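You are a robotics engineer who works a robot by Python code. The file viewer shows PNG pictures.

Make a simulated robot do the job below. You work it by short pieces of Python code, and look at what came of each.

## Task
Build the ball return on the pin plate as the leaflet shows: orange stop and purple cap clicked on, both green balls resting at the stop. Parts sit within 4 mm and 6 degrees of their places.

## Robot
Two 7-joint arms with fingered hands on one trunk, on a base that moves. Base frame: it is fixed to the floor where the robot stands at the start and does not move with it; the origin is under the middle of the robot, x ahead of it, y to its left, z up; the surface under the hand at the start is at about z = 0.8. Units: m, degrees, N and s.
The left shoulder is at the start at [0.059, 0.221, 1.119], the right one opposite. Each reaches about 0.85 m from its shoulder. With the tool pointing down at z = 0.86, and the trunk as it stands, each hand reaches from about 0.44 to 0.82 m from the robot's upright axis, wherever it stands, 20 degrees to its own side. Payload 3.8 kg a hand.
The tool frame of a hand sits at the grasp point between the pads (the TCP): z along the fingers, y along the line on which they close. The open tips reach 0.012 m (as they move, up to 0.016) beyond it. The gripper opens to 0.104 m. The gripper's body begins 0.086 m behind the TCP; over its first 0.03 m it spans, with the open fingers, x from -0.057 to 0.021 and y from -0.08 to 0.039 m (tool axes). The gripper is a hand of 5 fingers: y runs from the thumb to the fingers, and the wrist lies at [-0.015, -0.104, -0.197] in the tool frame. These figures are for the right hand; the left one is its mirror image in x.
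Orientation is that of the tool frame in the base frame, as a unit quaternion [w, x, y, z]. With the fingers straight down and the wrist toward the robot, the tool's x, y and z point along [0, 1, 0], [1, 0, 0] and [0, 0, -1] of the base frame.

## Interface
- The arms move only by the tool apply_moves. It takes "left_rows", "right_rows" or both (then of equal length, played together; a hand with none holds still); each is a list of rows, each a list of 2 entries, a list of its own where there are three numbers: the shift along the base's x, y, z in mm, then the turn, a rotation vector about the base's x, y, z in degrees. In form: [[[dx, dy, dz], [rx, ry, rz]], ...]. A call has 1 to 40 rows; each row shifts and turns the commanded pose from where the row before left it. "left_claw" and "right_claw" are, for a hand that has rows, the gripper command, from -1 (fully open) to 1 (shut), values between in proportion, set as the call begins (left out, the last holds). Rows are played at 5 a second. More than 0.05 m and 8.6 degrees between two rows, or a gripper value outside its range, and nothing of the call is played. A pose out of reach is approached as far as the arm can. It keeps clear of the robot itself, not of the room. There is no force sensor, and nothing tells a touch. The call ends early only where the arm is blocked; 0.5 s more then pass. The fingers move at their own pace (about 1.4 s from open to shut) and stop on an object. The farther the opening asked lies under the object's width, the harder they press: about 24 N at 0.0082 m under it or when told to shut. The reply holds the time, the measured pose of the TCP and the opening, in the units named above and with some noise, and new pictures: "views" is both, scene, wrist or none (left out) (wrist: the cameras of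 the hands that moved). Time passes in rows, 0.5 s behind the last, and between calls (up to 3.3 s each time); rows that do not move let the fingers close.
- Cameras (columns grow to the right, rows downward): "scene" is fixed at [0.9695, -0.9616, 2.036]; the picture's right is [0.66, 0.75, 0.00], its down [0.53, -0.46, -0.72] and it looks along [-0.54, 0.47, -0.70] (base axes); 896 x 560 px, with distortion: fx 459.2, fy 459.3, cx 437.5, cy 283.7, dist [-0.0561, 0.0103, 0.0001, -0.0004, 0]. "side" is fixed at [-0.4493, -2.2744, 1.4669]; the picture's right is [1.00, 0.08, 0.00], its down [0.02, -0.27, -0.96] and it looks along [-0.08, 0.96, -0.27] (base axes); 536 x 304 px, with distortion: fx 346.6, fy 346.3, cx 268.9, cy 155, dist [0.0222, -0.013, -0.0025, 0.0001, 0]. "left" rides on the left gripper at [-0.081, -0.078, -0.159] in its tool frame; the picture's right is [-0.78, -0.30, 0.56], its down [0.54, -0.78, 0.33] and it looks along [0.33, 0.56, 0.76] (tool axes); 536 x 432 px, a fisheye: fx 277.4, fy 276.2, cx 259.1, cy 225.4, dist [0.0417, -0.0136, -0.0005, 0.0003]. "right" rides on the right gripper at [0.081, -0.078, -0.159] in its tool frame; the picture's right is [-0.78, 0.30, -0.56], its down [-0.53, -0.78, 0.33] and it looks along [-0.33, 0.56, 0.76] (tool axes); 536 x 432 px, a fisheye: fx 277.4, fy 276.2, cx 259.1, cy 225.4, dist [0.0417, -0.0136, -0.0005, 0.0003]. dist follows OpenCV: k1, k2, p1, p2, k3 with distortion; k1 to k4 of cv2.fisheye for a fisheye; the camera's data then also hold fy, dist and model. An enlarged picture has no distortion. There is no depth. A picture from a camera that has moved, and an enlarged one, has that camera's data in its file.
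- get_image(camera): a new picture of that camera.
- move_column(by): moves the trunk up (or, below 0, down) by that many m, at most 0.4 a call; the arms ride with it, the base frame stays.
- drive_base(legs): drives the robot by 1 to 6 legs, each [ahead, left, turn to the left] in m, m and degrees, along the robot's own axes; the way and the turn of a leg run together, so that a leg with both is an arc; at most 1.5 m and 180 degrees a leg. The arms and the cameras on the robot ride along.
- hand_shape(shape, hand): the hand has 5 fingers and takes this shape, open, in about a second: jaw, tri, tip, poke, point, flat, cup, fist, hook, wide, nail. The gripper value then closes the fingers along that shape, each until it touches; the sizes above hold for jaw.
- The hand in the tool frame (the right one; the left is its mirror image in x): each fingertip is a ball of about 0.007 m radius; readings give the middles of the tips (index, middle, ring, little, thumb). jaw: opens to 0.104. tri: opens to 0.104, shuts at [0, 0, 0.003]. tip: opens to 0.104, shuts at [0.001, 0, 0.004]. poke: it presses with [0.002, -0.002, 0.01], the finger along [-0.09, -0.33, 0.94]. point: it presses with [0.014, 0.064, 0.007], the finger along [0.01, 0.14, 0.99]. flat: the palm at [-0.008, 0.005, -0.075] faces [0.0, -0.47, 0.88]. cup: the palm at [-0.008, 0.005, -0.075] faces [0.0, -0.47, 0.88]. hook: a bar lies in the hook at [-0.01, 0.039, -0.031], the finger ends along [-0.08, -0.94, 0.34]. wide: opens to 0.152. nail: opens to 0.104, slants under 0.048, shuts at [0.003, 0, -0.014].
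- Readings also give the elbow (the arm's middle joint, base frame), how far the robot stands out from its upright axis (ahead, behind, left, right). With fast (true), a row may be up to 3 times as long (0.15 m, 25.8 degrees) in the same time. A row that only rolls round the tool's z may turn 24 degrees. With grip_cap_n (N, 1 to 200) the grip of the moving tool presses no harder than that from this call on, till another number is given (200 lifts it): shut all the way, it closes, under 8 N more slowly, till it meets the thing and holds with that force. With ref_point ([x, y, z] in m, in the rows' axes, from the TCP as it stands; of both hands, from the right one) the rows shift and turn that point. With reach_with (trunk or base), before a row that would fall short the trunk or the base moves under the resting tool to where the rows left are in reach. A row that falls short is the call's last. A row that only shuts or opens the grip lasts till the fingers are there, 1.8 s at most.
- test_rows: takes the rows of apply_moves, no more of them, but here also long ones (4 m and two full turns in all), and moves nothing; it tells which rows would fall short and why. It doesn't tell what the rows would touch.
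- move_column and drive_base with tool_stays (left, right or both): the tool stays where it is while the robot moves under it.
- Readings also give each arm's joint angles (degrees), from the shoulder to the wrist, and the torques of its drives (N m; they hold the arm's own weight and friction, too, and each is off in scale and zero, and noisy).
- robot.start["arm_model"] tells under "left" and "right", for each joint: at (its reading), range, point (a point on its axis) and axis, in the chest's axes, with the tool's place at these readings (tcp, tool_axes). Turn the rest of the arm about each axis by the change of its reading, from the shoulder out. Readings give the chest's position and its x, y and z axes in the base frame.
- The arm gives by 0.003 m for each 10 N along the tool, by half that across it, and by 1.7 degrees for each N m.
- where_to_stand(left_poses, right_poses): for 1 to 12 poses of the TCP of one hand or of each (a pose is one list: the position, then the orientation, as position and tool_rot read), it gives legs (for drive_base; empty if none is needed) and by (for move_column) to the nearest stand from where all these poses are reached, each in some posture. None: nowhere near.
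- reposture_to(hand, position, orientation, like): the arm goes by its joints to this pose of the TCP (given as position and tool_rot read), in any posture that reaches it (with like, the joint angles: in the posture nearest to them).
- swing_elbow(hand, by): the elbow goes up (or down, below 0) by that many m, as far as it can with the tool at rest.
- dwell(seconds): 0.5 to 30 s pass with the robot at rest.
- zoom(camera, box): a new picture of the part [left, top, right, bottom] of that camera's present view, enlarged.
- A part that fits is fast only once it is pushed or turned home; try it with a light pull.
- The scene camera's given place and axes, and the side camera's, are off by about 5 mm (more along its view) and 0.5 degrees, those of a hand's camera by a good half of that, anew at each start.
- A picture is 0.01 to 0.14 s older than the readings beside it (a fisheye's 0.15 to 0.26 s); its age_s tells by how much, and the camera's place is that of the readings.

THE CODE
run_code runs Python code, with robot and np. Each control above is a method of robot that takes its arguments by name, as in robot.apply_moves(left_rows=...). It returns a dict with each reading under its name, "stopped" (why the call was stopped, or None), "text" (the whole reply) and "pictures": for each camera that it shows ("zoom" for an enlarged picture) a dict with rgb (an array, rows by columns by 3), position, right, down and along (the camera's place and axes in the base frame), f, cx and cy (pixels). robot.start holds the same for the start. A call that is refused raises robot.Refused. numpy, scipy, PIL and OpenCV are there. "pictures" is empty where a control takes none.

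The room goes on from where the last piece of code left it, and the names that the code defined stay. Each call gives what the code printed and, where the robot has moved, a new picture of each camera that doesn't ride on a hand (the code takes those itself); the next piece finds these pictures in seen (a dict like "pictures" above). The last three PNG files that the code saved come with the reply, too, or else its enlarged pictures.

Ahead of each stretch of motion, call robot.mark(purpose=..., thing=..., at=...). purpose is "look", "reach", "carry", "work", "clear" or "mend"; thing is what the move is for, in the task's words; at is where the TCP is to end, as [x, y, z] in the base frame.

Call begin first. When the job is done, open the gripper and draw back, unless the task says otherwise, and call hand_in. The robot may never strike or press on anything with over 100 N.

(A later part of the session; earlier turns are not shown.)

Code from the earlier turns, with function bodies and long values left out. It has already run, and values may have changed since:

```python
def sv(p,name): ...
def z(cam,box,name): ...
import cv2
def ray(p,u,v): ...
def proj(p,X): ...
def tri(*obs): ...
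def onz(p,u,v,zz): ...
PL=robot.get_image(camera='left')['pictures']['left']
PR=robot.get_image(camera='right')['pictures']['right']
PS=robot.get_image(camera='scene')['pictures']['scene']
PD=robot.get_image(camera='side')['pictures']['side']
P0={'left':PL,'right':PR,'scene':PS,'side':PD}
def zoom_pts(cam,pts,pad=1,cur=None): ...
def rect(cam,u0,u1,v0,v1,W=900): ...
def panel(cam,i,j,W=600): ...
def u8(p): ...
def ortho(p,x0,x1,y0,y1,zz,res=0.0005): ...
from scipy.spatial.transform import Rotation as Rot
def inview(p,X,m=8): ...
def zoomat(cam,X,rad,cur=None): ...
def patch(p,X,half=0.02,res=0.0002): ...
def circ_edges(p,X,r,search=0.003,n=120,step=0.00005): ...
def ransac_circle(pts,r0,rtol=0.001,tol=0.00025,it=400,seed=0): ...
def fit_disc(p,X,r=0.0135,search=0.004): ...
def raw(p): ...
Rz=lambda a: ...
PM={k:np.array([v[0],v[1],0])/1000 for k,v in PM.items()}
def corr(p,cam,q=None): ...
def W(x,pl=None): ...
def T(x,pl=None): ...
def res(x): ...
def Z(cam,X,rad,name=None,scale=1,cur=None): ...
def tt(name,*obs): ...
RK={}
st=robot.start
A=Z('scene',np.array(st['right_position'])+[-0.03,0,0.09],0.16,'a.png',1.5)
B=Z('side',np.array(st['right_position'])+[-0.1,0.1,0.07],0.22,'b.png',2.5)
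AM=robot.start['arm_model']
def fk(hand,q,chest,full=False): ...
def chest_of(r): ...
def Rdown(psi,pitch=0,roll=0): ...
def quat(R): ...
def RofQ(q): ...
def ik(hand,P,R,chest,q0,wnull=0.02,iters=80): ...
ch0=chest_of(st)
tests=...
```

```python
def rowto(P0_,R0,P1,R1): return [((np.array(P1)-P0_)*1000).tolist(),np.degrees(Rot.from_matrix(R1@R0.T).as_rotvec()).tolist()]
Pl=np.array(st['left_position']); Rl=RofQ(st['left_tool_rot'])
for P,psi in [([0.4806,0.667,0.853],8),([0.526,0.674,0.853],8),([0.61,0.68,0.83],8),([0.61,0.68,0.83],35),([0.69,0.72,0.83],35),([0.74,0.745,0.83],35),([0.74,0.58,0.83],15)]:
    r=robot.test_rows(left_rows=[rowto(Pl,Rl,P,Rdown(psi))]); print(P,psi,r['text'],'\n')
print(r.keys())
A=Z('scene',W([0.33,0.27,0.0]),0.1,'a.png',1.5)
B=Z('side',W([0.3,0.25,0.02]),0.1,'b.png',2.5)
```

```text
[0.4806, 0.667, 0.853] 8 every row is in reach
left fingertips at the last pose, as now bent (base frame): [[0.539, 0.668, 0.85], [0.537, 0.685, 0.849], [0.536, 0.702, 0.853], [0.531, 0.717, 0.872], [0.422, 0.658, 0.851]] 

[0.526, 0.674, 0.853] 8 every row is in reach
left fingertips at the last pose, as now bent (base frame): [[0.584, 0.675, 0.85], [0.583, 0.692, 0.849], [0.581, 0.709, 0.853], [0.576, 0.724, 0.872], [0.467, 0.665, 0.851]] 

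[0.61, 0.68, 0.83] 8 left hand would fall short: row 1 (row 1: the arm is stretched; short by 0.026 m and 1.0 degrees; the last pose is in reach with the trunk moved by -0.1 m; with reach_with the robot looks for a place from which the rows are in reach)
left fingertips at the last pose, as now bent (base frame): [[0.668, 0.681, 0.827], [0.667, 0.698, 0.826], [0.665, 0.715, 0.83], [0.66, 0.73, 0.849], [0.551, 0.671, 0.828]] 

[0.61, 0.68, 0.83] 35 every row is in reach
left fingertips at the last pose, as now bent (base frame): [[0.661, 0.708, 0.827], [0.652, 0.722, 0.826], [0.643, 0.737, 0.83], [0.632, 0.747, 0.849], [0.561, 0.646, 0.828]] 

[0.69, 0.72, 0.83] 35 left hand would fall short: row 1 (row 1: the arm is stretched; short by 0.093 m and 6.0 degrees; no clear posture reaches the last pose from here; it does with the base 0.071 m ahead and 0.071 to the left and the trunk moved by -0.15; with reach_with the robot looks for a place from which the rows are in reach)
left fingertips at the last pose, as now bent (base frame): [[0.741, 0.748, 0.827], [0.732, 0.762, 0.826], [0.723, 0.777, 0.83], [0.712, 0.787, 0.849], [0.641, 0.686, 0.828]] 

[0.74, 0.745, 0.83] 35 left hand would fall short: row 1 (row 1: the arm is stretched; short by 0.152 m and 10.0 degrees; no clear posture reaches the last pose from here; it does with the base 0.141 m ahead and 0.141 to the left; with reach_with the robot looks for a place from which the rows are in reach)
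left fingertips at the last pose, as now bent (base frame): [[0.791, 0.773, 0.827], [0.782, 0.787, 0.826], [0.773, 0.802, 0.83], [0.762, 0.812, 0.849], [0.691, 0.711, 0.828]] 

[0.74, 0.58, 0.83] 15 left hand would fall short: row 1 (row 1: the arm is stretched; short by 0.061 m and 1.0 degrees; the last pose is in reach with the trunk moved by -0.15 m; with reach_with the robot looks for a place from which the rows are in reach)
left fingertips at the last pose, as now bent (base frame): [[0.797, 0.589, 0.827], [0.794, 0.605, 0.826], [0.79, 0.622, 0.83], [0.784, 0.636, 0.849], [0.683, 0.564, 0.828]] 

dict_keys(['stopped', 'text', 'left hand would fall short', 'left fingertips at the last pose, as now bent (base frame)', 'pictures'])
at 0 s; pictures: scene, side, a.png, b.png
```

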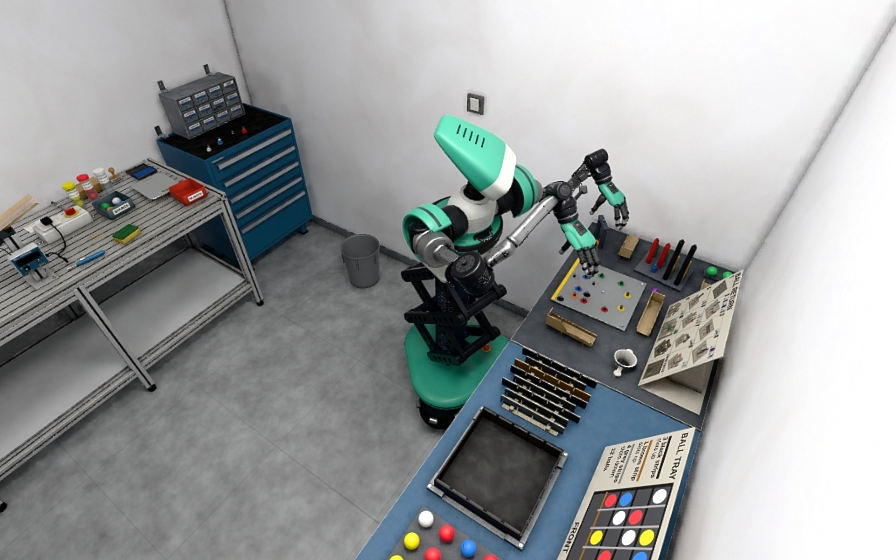

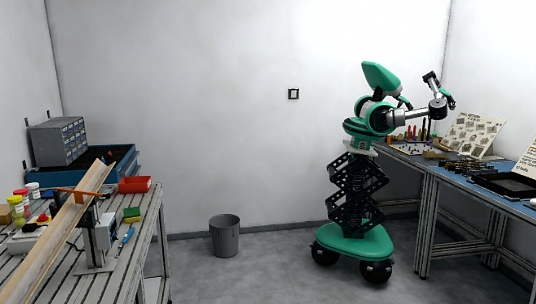

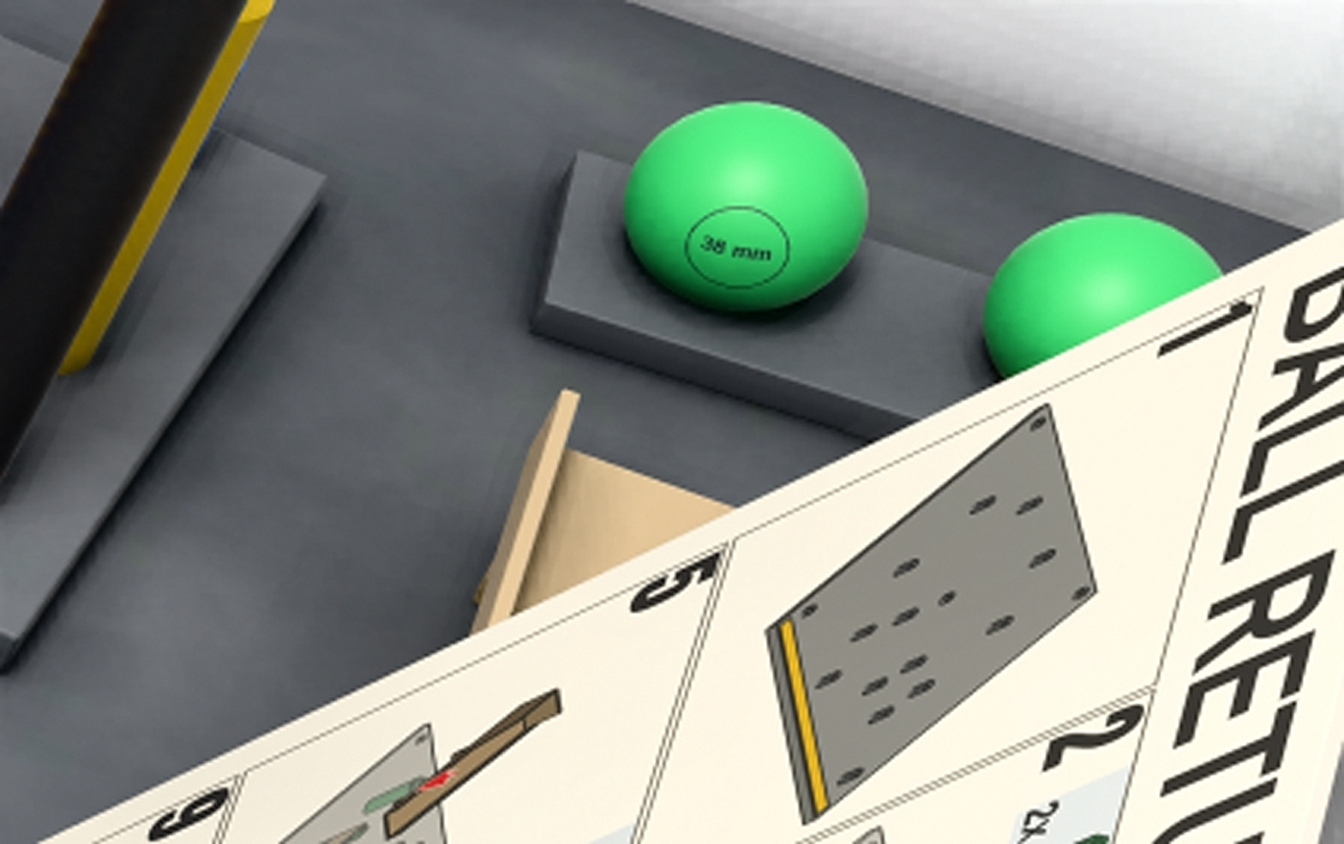

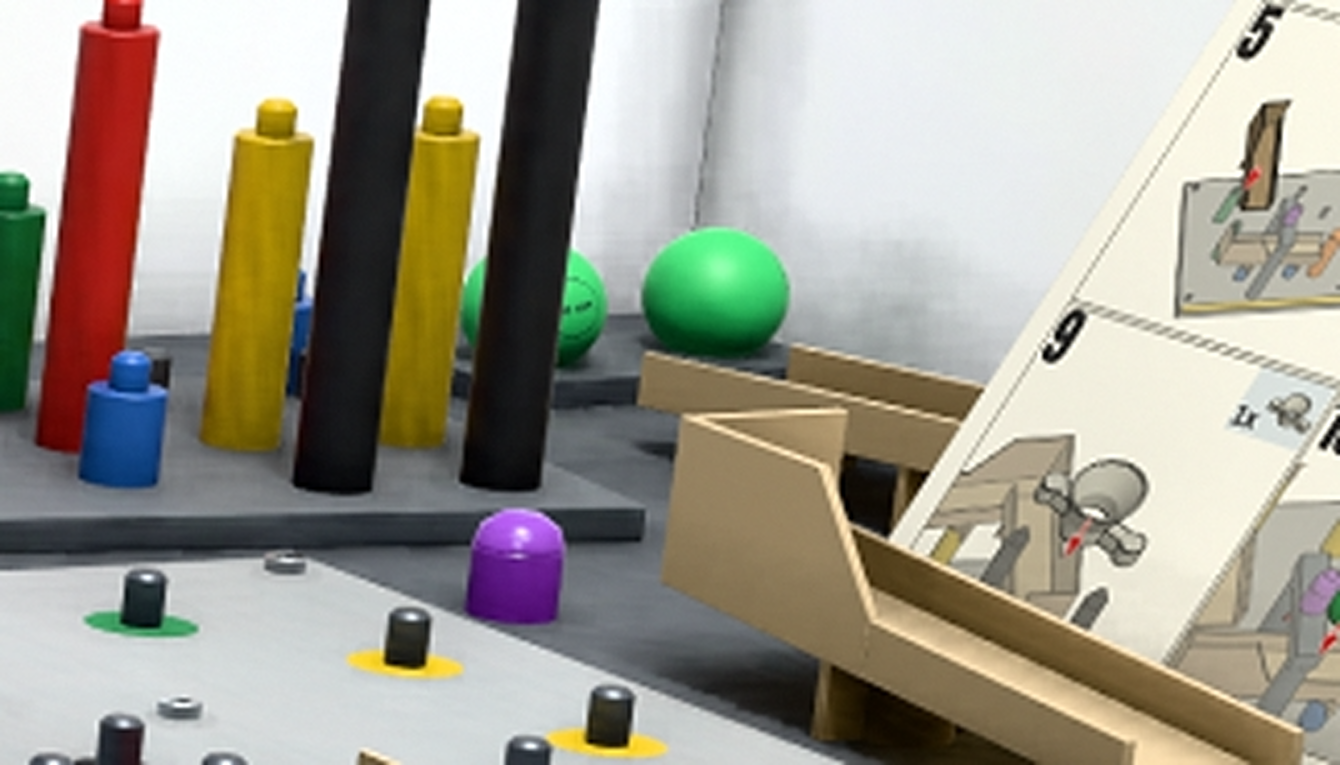

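```python
def Zb(cam,box,name=None,scale=1):
    p=corr(robot.zoom(camera=cam,box=box)['pictures']['zoom'],cam); p['cam']=cam
    if scale!=1:
        im=u8(p); p['rgb']=cv2.resize(im,None,fx=scale,fy=scale,interpolation=cv2.INTER_CUBIC)
        p['f']*=scale; p['cx']=(p['cx']+0.5)*scale-0.5; p['cy']=(p['cy']+0.5)*scale-0.5
    if name: sv(p,name)
    return p
cS=corr(PS,'scene'); cD=corr(PD,'side'); cL=corr(PL,'left'); cR=corr(PR,'right')
tt('switch',(cS,475.5,103.5),(cD,293.5,93.5))
tt('ball a',(A,746,205),(B,535,302)); tt('ball b',(A,1108,312),(B,716,292))
tt('D corner',(A,570,391),(B,645,353))
print('table left edge',T(onz(A,627,0,0.80))*1000,T(onz(A,1290,222,0.80))*1000)
print('floor/wall',T(onz(cS,315,222,0.0))*1000,T(onz(cD,160,243,0))*1000,T(onz(cD,300,233,0))*1000)
A=Z('scene',W([-0.12,0.27,0.05]),0.1,'a.png',1.5)
B=Z('side',W([-0.12,0.25,0.04]),0.08,'b.png',2.5)
C=Zb('left',[195,335,330,432],'c.png',2)
```

```text
switch W [-0.4658  0.5303  1.194 ] T [-842.9  444.7  383.7] [0.3, 0.3]
ball a W [0.6966 0.7447 0.8252] T [335.1 346.5  15. ] [0.1, 0.1]
ball b W [0.753  0.7648 0.825 ] T [394.8 351.1  14.8] [0.4, 0.4]
D corner W [0.6991 0.6696 0.8273] T [317.8 273.4  17. ] [0.0, 0.0]
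table left edge [309.568  431.9241 -10.2611] [423.7419 432.6212 -10.2611]
floor/wall [-2151.998    445.9947  -810.2611] [-1963.3971   409.4324  -810.2611] [-786.4242  352.8424 -810.2611]
at 0 s; pictures: a.png, b.png, c.png
```

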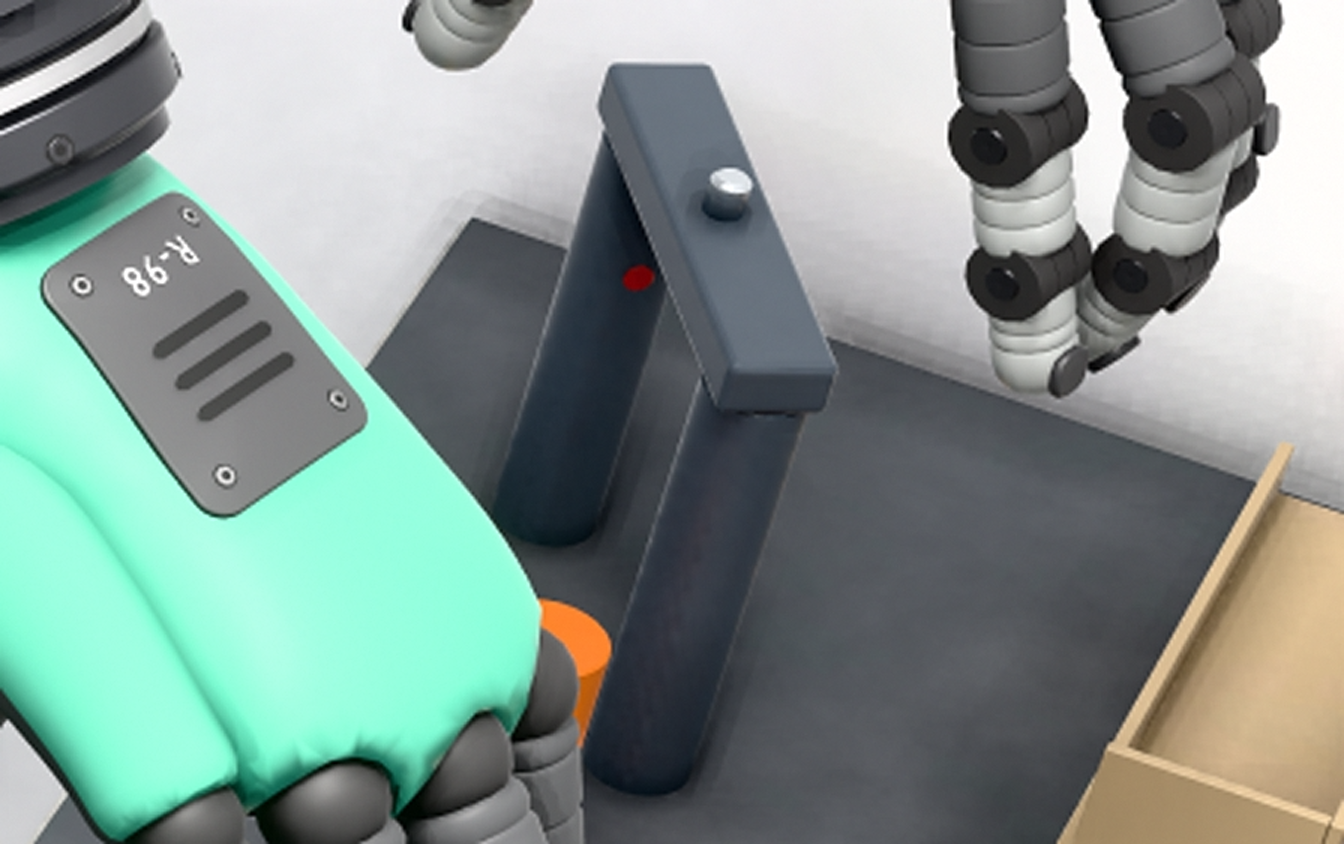

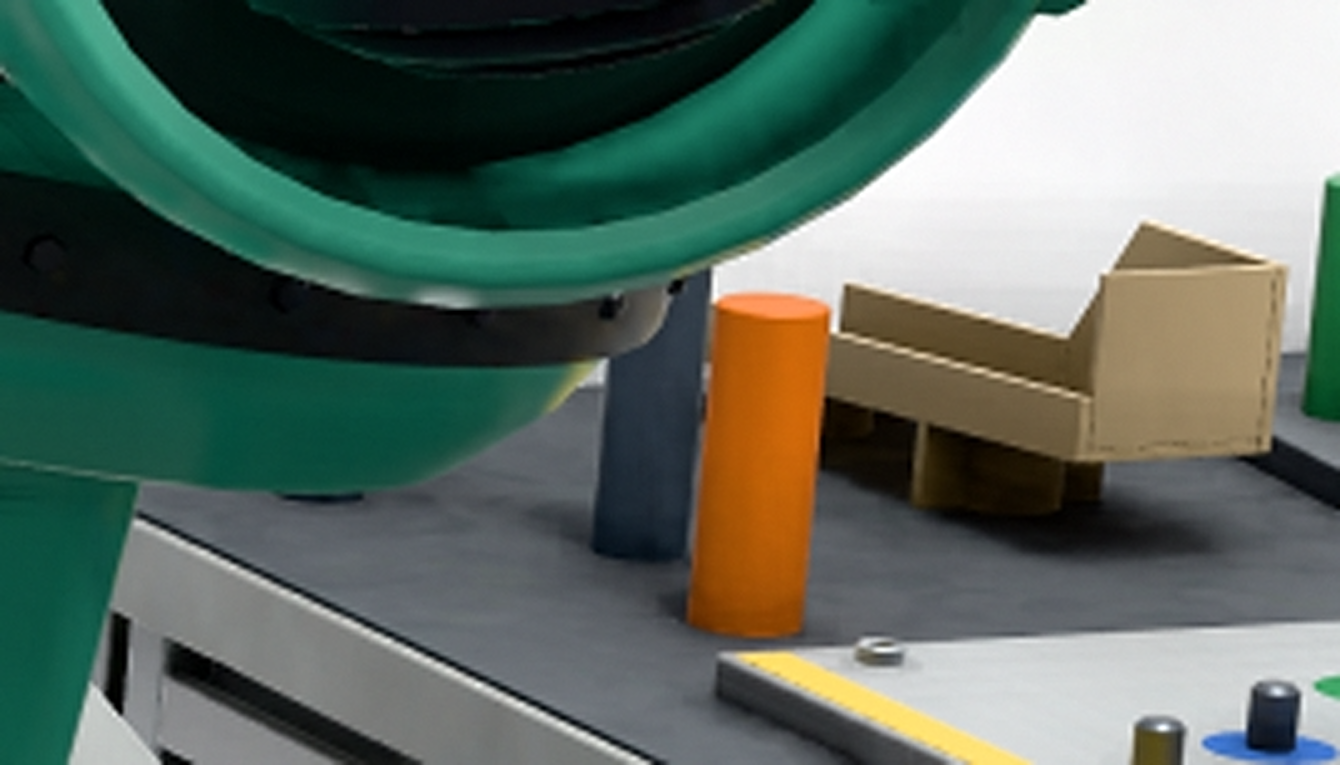

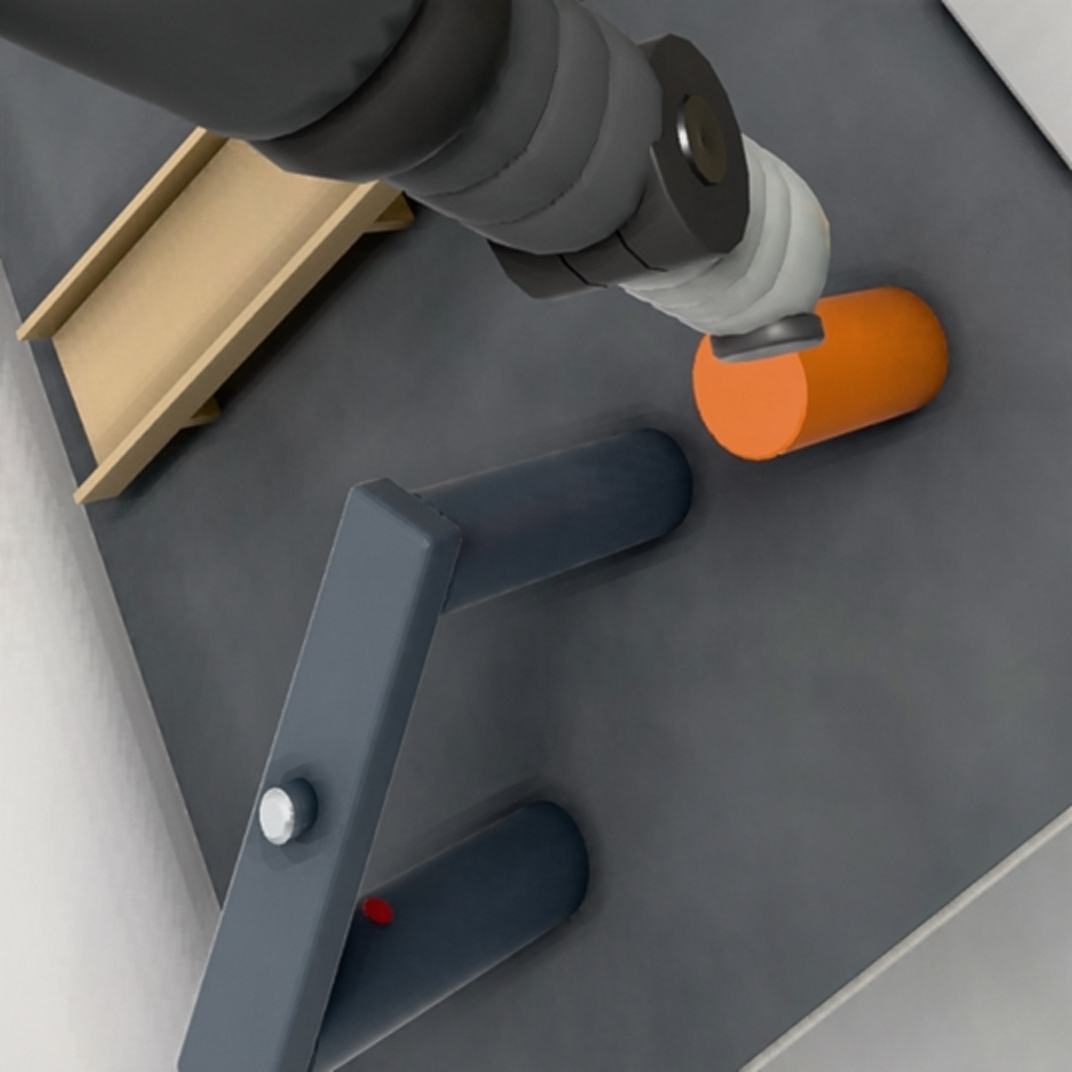

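```python
print('table corner',T(onz(A,473,218,0.8003))*1000,T(onz(A,1250,481,0.8003))*1000,T(onz(C,90,520,0.8003))*1000,T(onz(C,220,910,0.8003))*1000,T(onz(C,745,1068,0.8003))*1000)
GP=tt('gate pin top',(A,731,182),(C,275,816))
tt('orange top',(B,772,305),(C,750,393))
tt('gate leg near foot',(A,641,757),(B,640,549))
print(T(onz(A,548,507,0.8003))*1000)
tt('gate top c1',(A,730,374),(C,430,543))
tt('gate top c2',(A,835,372),(C,385,479))
tt('A open end corner',(A,1287,445),(C,77,498),(B,846,284))
tt('A back corner',(A,1110,745),(B,1103,274))
A=Z('scene',W([-0.05,-0.24,0.01]),0.09,'a.png',1.5)
B=Z('side',W([-0.05,-0.24,0.01]),0.085,'b.png',2.5)
C=Z('right',W([-0.05,-0.24,0.01]),0.1,'c.png',2)
```

```text
table corner [-192.1755  430.9656   -9.9611] [-26.8598 430.9424  -9.9611] [-16.5247 431.1902  -9.9611] [-109.2902  431.8132   -9.9611] [-193.2836  316.974    -9.9611]
gate pin top W [0.2649 0.5859 0.9124] T [-123.2  306.6  102.2] [0.1, 0.1]
orange top W [0.2997 0.4894 0.8715] T [-114.9  204.3   61.2] [0.4, 0.4]
gate leg near foot W [0.2947 0.5596 0.8003] T [-101.2  273.4  -10. ] [0.5, 0.5]
[-144.7065  342.5773   -9.9611]
gate top c1 W [0.2948 0.5456 0.9031] T [-104.9  259.9   92.8] [0.4, 0.4]
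gate top c2 W [0.3087 0.5533 0.906 ] T [-89.4 263.6  95.7] [2.6, 2.6]
A open end corner W [0.3498 0.6855 0.8422] T [-15.  380.4  31.9] [4.0, 16.4, 20.0]
A back corner W [0.3872 0.5477 0.867 ] T [-15.1 237.6  56.8] [0.1, 0.1]
at 0 s; pictures: a.png, b.png, c.png
```

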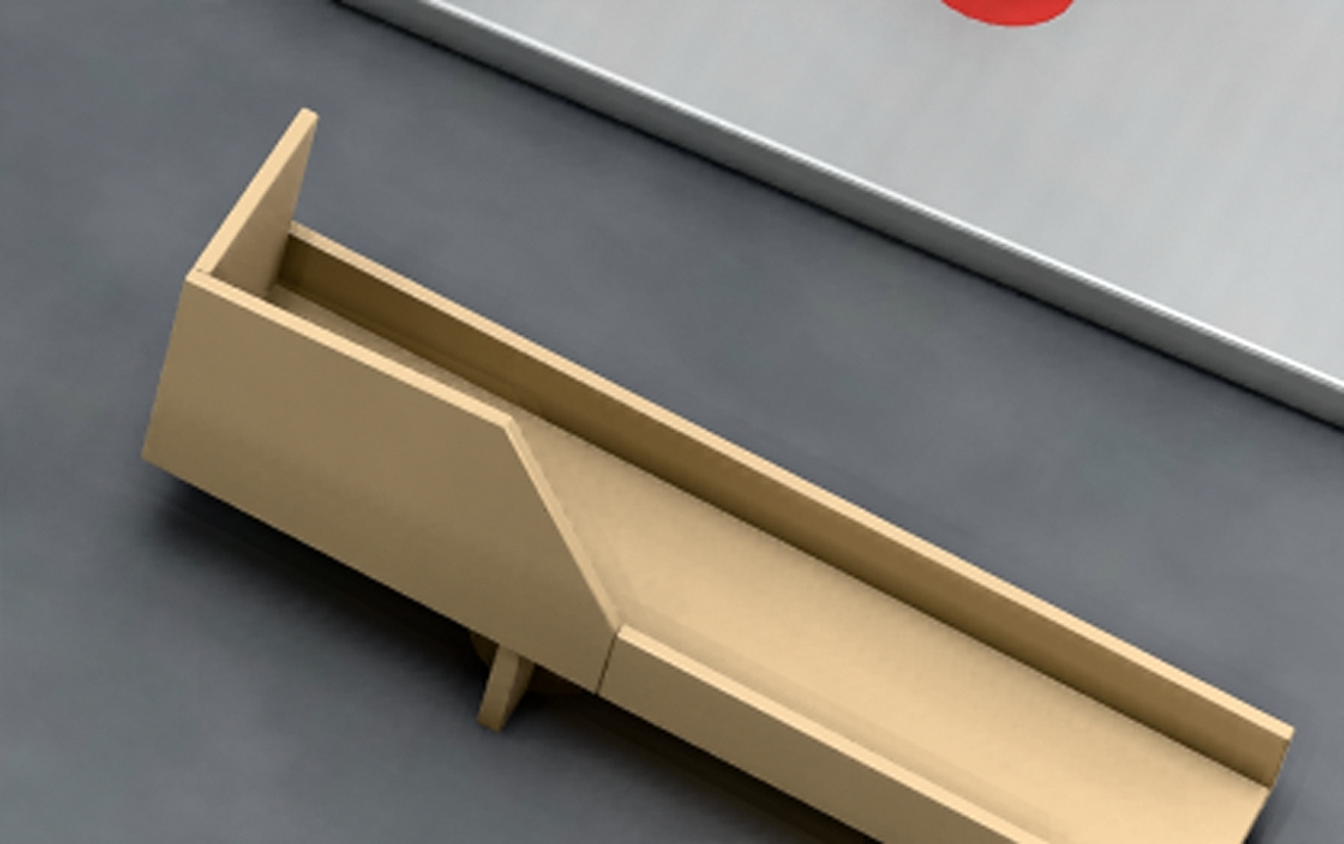

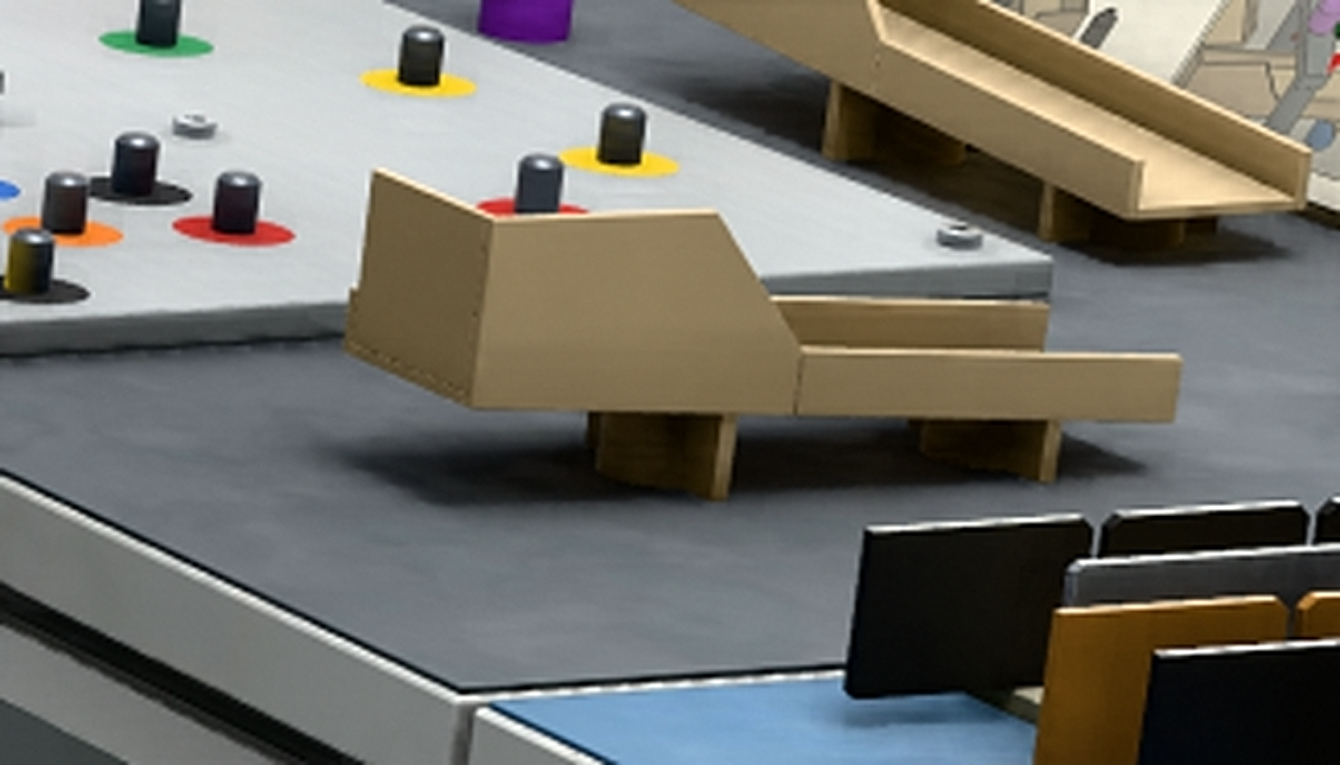

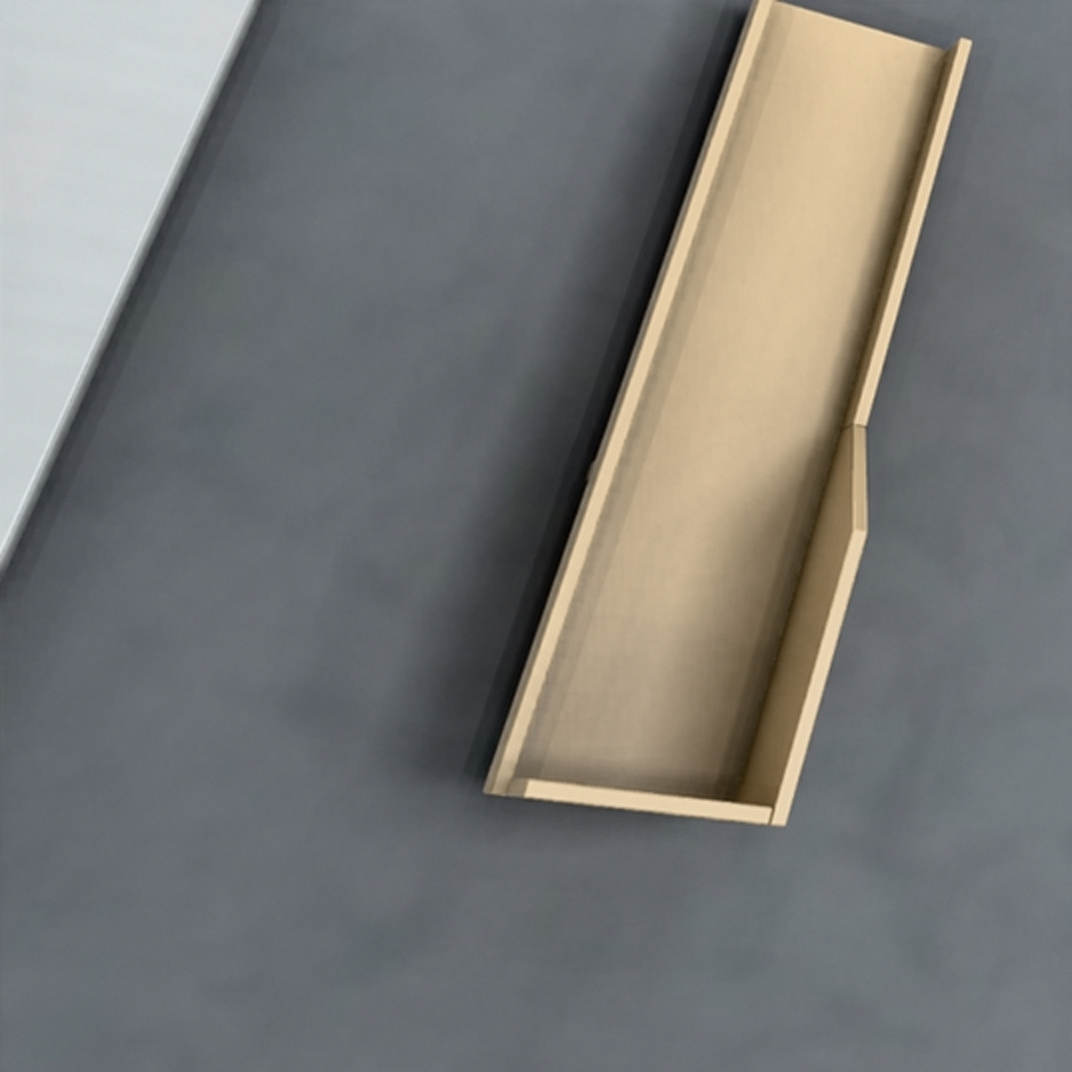

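```python
CP={}
CP['btr']=tt('btr',(A,187,277),(B,494,222),(C,787,826))
CP['btl']=tt('btl',(A,303,108),(B,375,169),(C,527,796))
CP['bbr']=tt('bbr',(A,142,456),(B,472,407))
CP['bbl']=tt('bbl',(B,344,347),(C,484,792))
CP['bll']=tt('bll',(B,352,289),(C,497,794))
CP['htf']=tt('htf',(A,505,425),(B,718,212),(C,868,533))
CP['hsb']=tt('hsb',(A,618,640),(B,801,350),(C,867,427))
CP['hbb']=tt('hbb',(A,597,693),(B,796,414))
CP['frt']=tt('frt',(B,1181,357),(C,972,41))
CP['flt']=tt('flt',(A,1294,729),(B,1047,301))
CP['f1a']=tt('f1a',(A,478,721),(B,709,498)); CP['f1b']=tt('f1b',(A,499,730),(B,728,498))
CP['f2a']=onz(B,1039,481,0.8003);CP['f2b']=onz(B,1056,481,0.8003)
d=CP['frt']-CP['btr']; ang=np.arctan2(d[1],d[0]); print(np.degrees(ang))
o=(CP['bbr']+CP['bbl'])/2; o[2]=0.8003
for k,v in CP.items(): print(k,((v-o)@Rz(ang)*1000).round(1))
print(o)
```

```text
btr W [0.424  0.0203 0.8677] T [-118.  -280.9   57.4] [0.5, 0.4, 0.4]
btl W [0.4132 0.0632 0.8679] T [-117.2 -236.7   57.7] [0.1, 0.1, 0.1]
bbr W [0.4241 0.0205 0.8255] T [-117.9 -280.8   15.2] [0.0, 0.0]
bbl W [0.4123 0.0665 0.826 ] T [-117.2 -233.3   15.8] [0.1, 0.1]
bll W [0.4123 0.0654 0.8397] T [-117.5 -234.3   29.4] [0.1, 0.1]
htf W [0.476  0.0336 0.8672] T [ -64.4 -281.8   56.9] [0.3, 0.1, 0.2]
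hsb W [0.5006 0.0398 0.8341] T [ -39.  -282.2   23.8] [0.8, 0.8, 0.2]
hbb W [0.5005 0.0398 0.82  ] T [ -39.1 -282.3    9.8] [0.1, 0.1]
frt W [0.5909 0.0632 0.8283] T [  54.2 -283.4   18. ] [0.2, 0.2]
flt W [0.5799 0.1084 0.8285] T [  55.5 -236.9   18.2] [0.1, 0.1]
f1a W [0.4837 0.0371 0.8009] T [ -56.  -280.4   -9.4] [0.4, 0.4]
f1b W [0.4875 0.0375 0.8011] T [ -52.2 -281.    -9.1] [0.0, 0.0]
14.407333823809203
btr [ -0.1 -23.9  67.4]
btl [ 0.  20.3 67.6]
bbr [ -0.  -23.7  25.2]
bbl [ 0.  23.7 25.7]
bll [-0.3 22.7 39.4]
htf [ 53.5 -24.   66.9]
hsb [ 78.9 -24.1  33.8]
hbb [ 78.7 -24.1  19.7]
frt [172.1 -23.9  28. ]
flt [172.7  22.6  28.2]
f1a [ 61.8 -22.5   0.6]
f1b [ 65.6 -23.1   0.8]
f2a [143.4 -20.9   0. ]
f2b [147.1 -21.5   0. ]
[0.4182 0.0435 0.8003]
at 0 s; pictures: none, as the robot has not moved
```

```python
from scipy.interpolate import PchipInterpolator
from scipy.spatial.transform import Slerp
LAST={'r':st}
CMD={'left':[np.array(st['left_position']),Rdown(0)],'right':[np.array(st['right_position']),Rdown(0)]}
LOG=[]
def yawof(R): return np.degrees(np.arctan2(R[1,1],R[0,1]))
def path(P0_,R0,wps,speed=0.16,wspeed=32,blend=0.03,acc=0.35,endspeed=None):
    # wps: list of (P,R); rounded corners, eased ends; returns list of (P,R) at 5 Hz
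    Ps=[np.array(P0_,float)]+[np.array(w[0],float) for w in wps]; Rs=[R0]+[w[1] for w in wps]
    L=[max(np.linalg.norm(Ps[i+1]-Ps[i]),np.degrees(Rot.from_matrix(Rs[i+1]@Rs[i].T).magnitude())/wspeed*speed,1e-6) for i in range(len(wps))]
    S=np.r_[0,np.cumsum(L)]; sl=Slerp(S,Rot.from_matrix(np.array(Rs)))
    def lin(s): 
        s=min(max(s,0),S[-1]); return np.array([np.interp(s,S,np.array(Ps)[:,k]) for k in range(3)]),sl(s).as_matrix()
    def at(s):
        for i in range(1,len(S)-1):
            b=min(blend,L[i-1]*0.45,L[i]*0.45)
            if abs(s-S[i])<b:
                t=(s-S[i]+b)/(2*b); (a,Ra),(m,Rm),(c,Rc)=lin(S[i]-b),lin(S[i]),lin(S[i]+b)
                rv=(1-t)**2*Rot.from_matrix(Ra@Rm.T).as_rotvec()+t**2*Rot.from_matrix(Rc@Rm.T).as_rotvec()
                return (1-t)**2*a+2*t*(1-t)*m+t*t*c,Rot.from_rotvec(rv).as_matrix()@Rm
        return lin(s)
    D=S[-1]; v=min(speed,np.sqrt(D*acc)); ta=v/acc; Tt=D/v+ta; n=max(1,int(np.ceil(Tt/0.2)))
    out=[]
    for k in range(1,n+1):
        t=Tt*k/n
        s=0.5*acc*t*t if t<ta else (D-0.5*acc*(Tt-t)**2 if t>Tt-ta else 0.5*acc*ta*ta+v*(t-ta))
        out.append(at(s))
    return out
def torows(P,R,poses):
    rows=[]
    for P1,R1 in poses: rows.append(rowto(P,R,P1,R1)); P,R=P1,R1
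    return rows
def report(r,hand):
    P=np.array(r[hand+'_position']); R=RofQ(r[hand+'_tool_rot'])
    print('t',r['t'],'stopped',r['stopped'],'| P',P,'T',(T(P)*1000).round(1),'yaw %.1f'%yawof(R),'| meas-cmd mm',((P-CMD[hand][0])*1000).round(1),'deg',np.degrees(Rot.from_matrix(R@CMD[hand][1].T).as_rotvec()).round(2),'| grip',r[hand+'_grip_width'])
    print('  q',r[hand+'_joint angles'],'tau',r[hand+'_joint torques'],'elbowT',(T(r[hand+'_elbow'])*1000).round(),'chest',r['chest position'])
    for k in r:
        if 'short' in k or 'block' in k: print('  !!',k,r[k])
def g_of(w): return float(np.clip(1-w/0.052,-1,1))
def play(hand,poses,w=None,claw=None,quiet=False,**kw):
    rows=torows(*CMD[hand],poses); args={hand+'_rows':rows}
    if w is not None: claw=g_of(w)
    if claw is not None: args[hand+'_claw']=claw
    r=robot.apply_moves(**args,**kw); CMD[hand]=[poses[-1][0].copy(),poses[-1][1].copy()]
    LAST['r']=r; LOG.append((hand,CMD[hand][0].copy(),CMD[hand][1].copy(),{k:v for k,v in r.items() if k!='pictures'}))
    if not quiet or r['stopped']: report(r,hand)
    return r
def go(hand,wps,w=None,claw=None,speed=0.16,blend=0.03,acc=0.35,wspeed=32,quiet=False,**kw):
    return play(hand,path(*CMD[hand],wps,speed,wspeed,blend,acc),w,claw,quiet,**kw)
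def test(hand,wps,**k):
    poses=path(*CMD[hand],wps,**k); r=robot.test_rows(**{hand+'_rows':torows(*CMD[hand],poses)}); print(len(poses),'rows:',r['text'].split('\n')[0]); return 'every row' in r['text']
def snap(cam):
    P0[cam]=robot.get_image(camera=cam)['pictures'][cam]; return P0[cam]
wps=[([0.44,0.60,1.03],Rdown(6)),([0.4806,0.667,0.96],Rdown(8))]
if test('left',wps):
    robot.mark(purpose='reach',thing='green post',at=[0.4806,0.667,0.96])
    r=robot.hand_shape(shape='tri',hand='left'); print(r['text'])
    r=go('left',wps,w=0.036); print(r['text'])
    sv(snap('left'),'a.png'); print(raw(P0['left']))
    Z('scene',CMD['left'][0]+[-0.02,0,0.03],0.13,'b.png',1.5); Z('side',CMD['left'][0]+[-0.02,0,0.03],0.12,'c.png',2.5)
```

```text
13 rows: every row is in reach
t: 0.9
left_position: [0.358, 0.3886, 1.0617]
left_tool_rot: [-0.001, 0.707, 0.708, 0.0]
left_grip_width: 0.1021
left_shape: tri
left_fingertips: [[-0.0087, 0.0585, 0.0028], [0.0087, 0.0586, 0.0031], [0.0252, -0.0077, -0.0499], [0.0365, -0.0086, -0.0561], [0.0001, -0.0588, 0.0025]]
left_joint angles: [10.1, 59.7, 47.4, 133.6, 76.4, -110.7, 20.4]
left_joint torques: [5.46, 9.27, 4.62, 0.39, -0.19, 0.79, -0.03]
left_elbow: [0.0785, 0.4836, 0.9921]
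right_position: [0.4794, 0.0202, 1.1524]
right_tool_rot: [0.0, 0.707, 0.707, 0.0]
right_grip_width: 0.1037
right_shape: jaw
right_fingertips: [[0.0063, 0.0581, 0.0026], [-0.0114, 0.0584, 0.0043], [-0.028, 0.0586, 0.0009], [-0.0427, 0.0568, -0.0189], [0.0004, -0.059, 0.0023]]
right_joint angles: [110.9, 16.6, -62.6, 98.3, -113.5, 111.1, -108.9]
right_joint torques: [15.29, -0.1, 9.52, -1.89, -0.92, -0.19, -0.05]
right_elbow: [0.3399, -0.2789, 1.1865]
trunk travel left (down, up): [-0.2, 0.256]
robot x, y, heading: [-0.0019, 0.0015, -0.1]
stands out: [0.556, 0.316, 0.557, 0.348]
chest position: [0.0196, 0.0, 1.1267]
chest axes: [[0.9851, 0.0, -0.1721], [0.0, 1.0, -0.0001], [0.1721, 0.0001, 0.9851]]
t 4.5 stopped None | P [0.48   0.6655 0.9605] T [105.3 326.9 150.2] yaw 7.9 | meas-cmd mm [-0.6 -1.5  0.5] deg [-0.16 -0.01 -0.13] | grip 0.0379
  q [22.8, 77.2, 11.7, 68.1, 79.1, -72.1, -17.4] tau [7.81, 14.54, 7.34, 3.09, 0.2, 0.66, -0.02] elbowT [-304.  276.  260.] chest [0.0197, 0.0012, 1.1279]
t: 4.5
left_position: [0.48, 0.6655, 0.9605]
left_tool_rot: [0.001, 0.657, 0.754, -0.001]
left_grip_width: 0.0379
left_shape: tri
left_fingertips: [[-0.0089, 0.0252, 0.0043], [0.0092, 0.0248, 0.0023], [0.0253, -0.007, -0.055], [0.0359, -0.0088, -0.0621], [0.0005, -0.0261, 0.0021]]
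left_joint angles: [22.8, 77.2, 11.7, 68.1, 79.1, -72.1, -17.4]
left_joint torques: [7.81, 14.54, 7.34, 3.09, 0.2, 0.66, -0.02]
left_elbow: [0.0984, 0.5093, 1.0701]
right_position: [0.4798, 0.0204, 1.152]
right_tool_rot: [-0.001, 0.707, 0.707, -0.001]
right_grip_width: 0.1037
right_shape: jaw
right_fingertips: [[0.0063, 0.0581, 0.0026], [-0.0114, 0.0584, 0.0043], [-0.028, 0.0586, 0.0009], [-0.0427, 0.0568, -0.0189], [0.0004, -0.059, 0.0023]]
right_joint angles: [110.7, 16.7, -62.7, 98.3, -113.6, 110.9, -108.8]
right_joint torques: [14.69, -0.1, 8.95, -1.78, -0.87, -0.21, -0.14]
right_elbow: [0.3399, -0.2789, 1.1865]
left joints allow a turn about the tool's z of: [40.0, -130.0]
trunk travel left (down, up): [-0.2, 0.256]
robot x, y, heading: [-0.0019, 0.0015, -0.1]
stands out: [0.556, 0.316, 0.731, 0.348]
chest position: [0.0197, 0.0012, 1.1279]
chest axes: [[0.9852, 0.0, -0.1712], [0.0, 1.0, -0.0002], [0.1712, 0.0002, 0.9852]]
{'position': array([0.4147, 0.5742, 1.1192]), 'right': array([-0.1877, -0.8096, -0.5562]), 'down': array([-0.841 ,  0.425 , -0.3348]), 'along': array([ 0.5074,  0.405 , -0.7606]), 'f': 277.4, 'cx': 259.1, 'cy': 225.4, 'fy': 276.2, 'dist': array([ 0.0417, -0.0136, -0.0005,  0.0003]), 'model': 'fisheye', 'age_s': 0.249}
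at 4 s; pictures: scene, side, a.png, b.png, c.png
```

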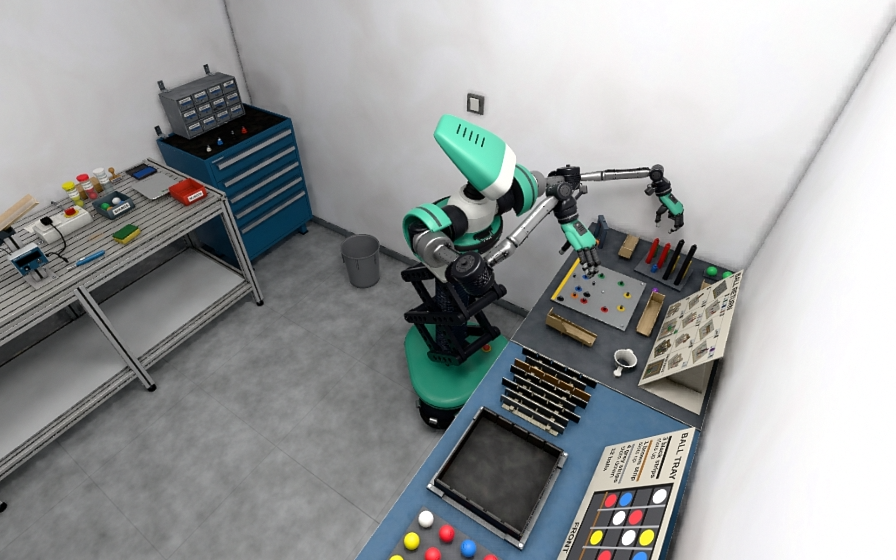

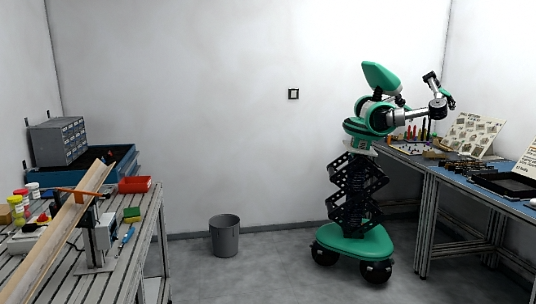

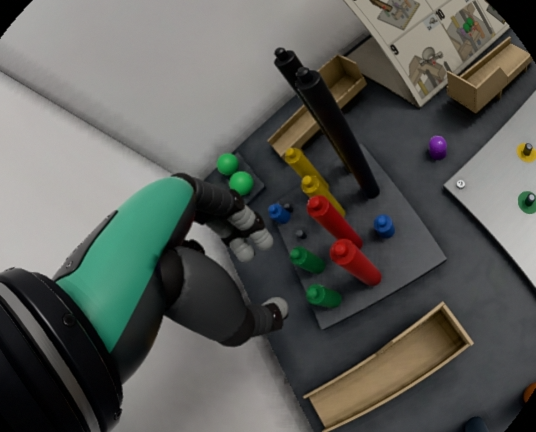

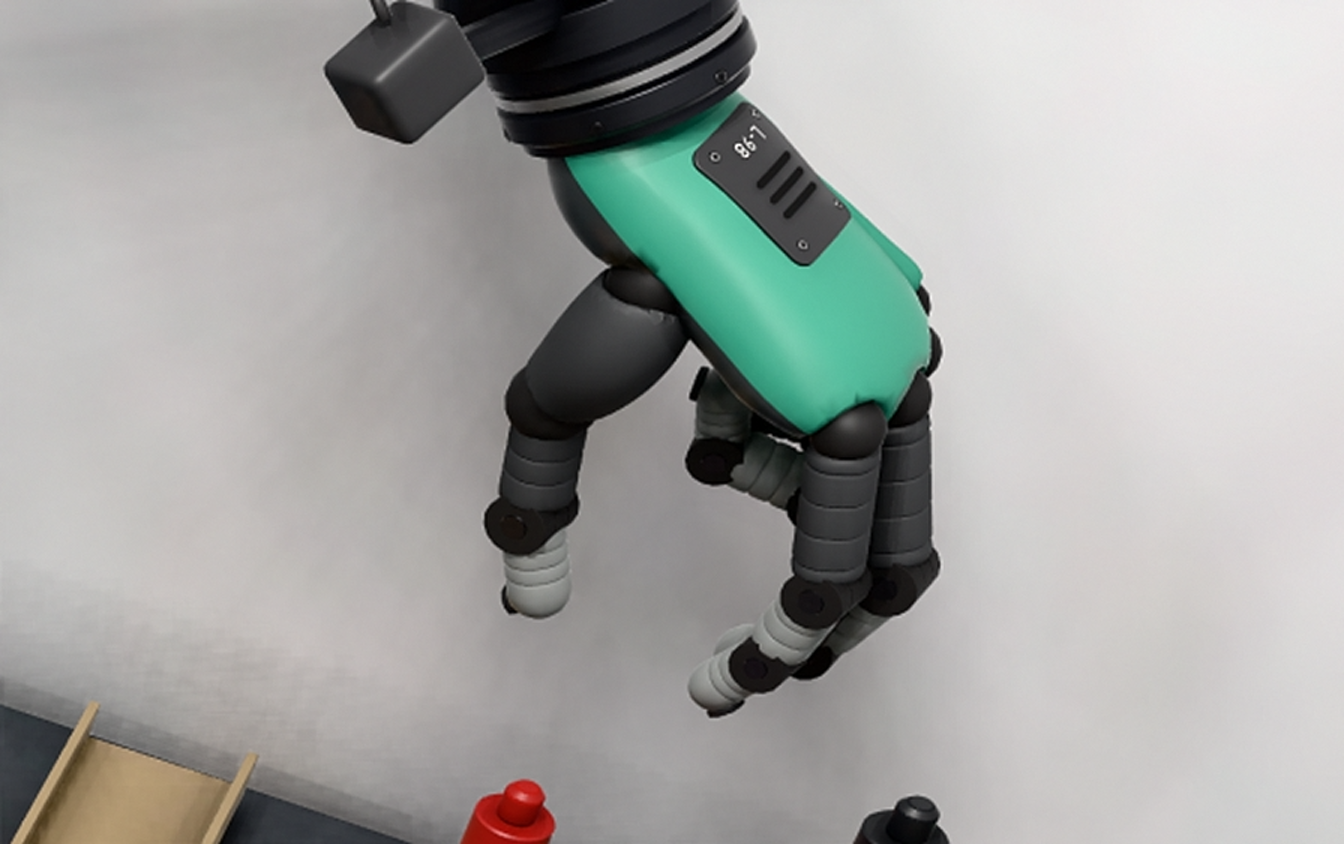

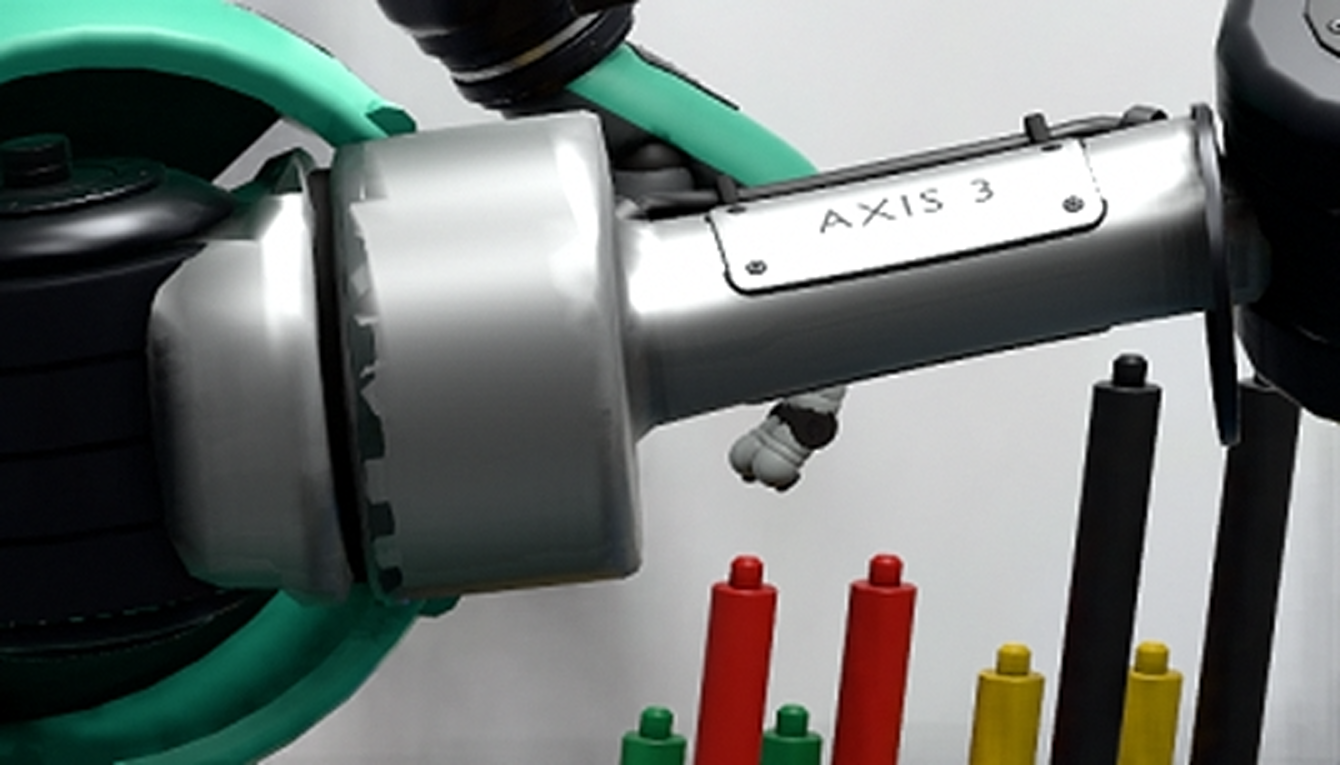

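```python
A=Zb('left',[255,130,455,335],'a.png',2.4)
B=Zb('left',[150,160,310,360],'b.png',2)
C=Z('scene',CMD['left'][0]+[-0.02,0,0.03],0.13,None,1.5)
for k in ['g1','y2']:
    p=Z('left',W(PM[k]),0.025); o=fit_disc(p,W(PM[k])); print(k,(o[0]-W(PM[k]))*1000,o[1:])
```

```text
g1 [ 0.8605 -1.7115  0.    ] (np.float64(0.01344562132818866), np.float64(0.8166666666666667))
y2 [ 0.7964 -1.7632  0.    ] (np.float64(0.013470396728797303), np.float64(0.8916666666666667))
at 4 s; pictures: a.png, b.png
```

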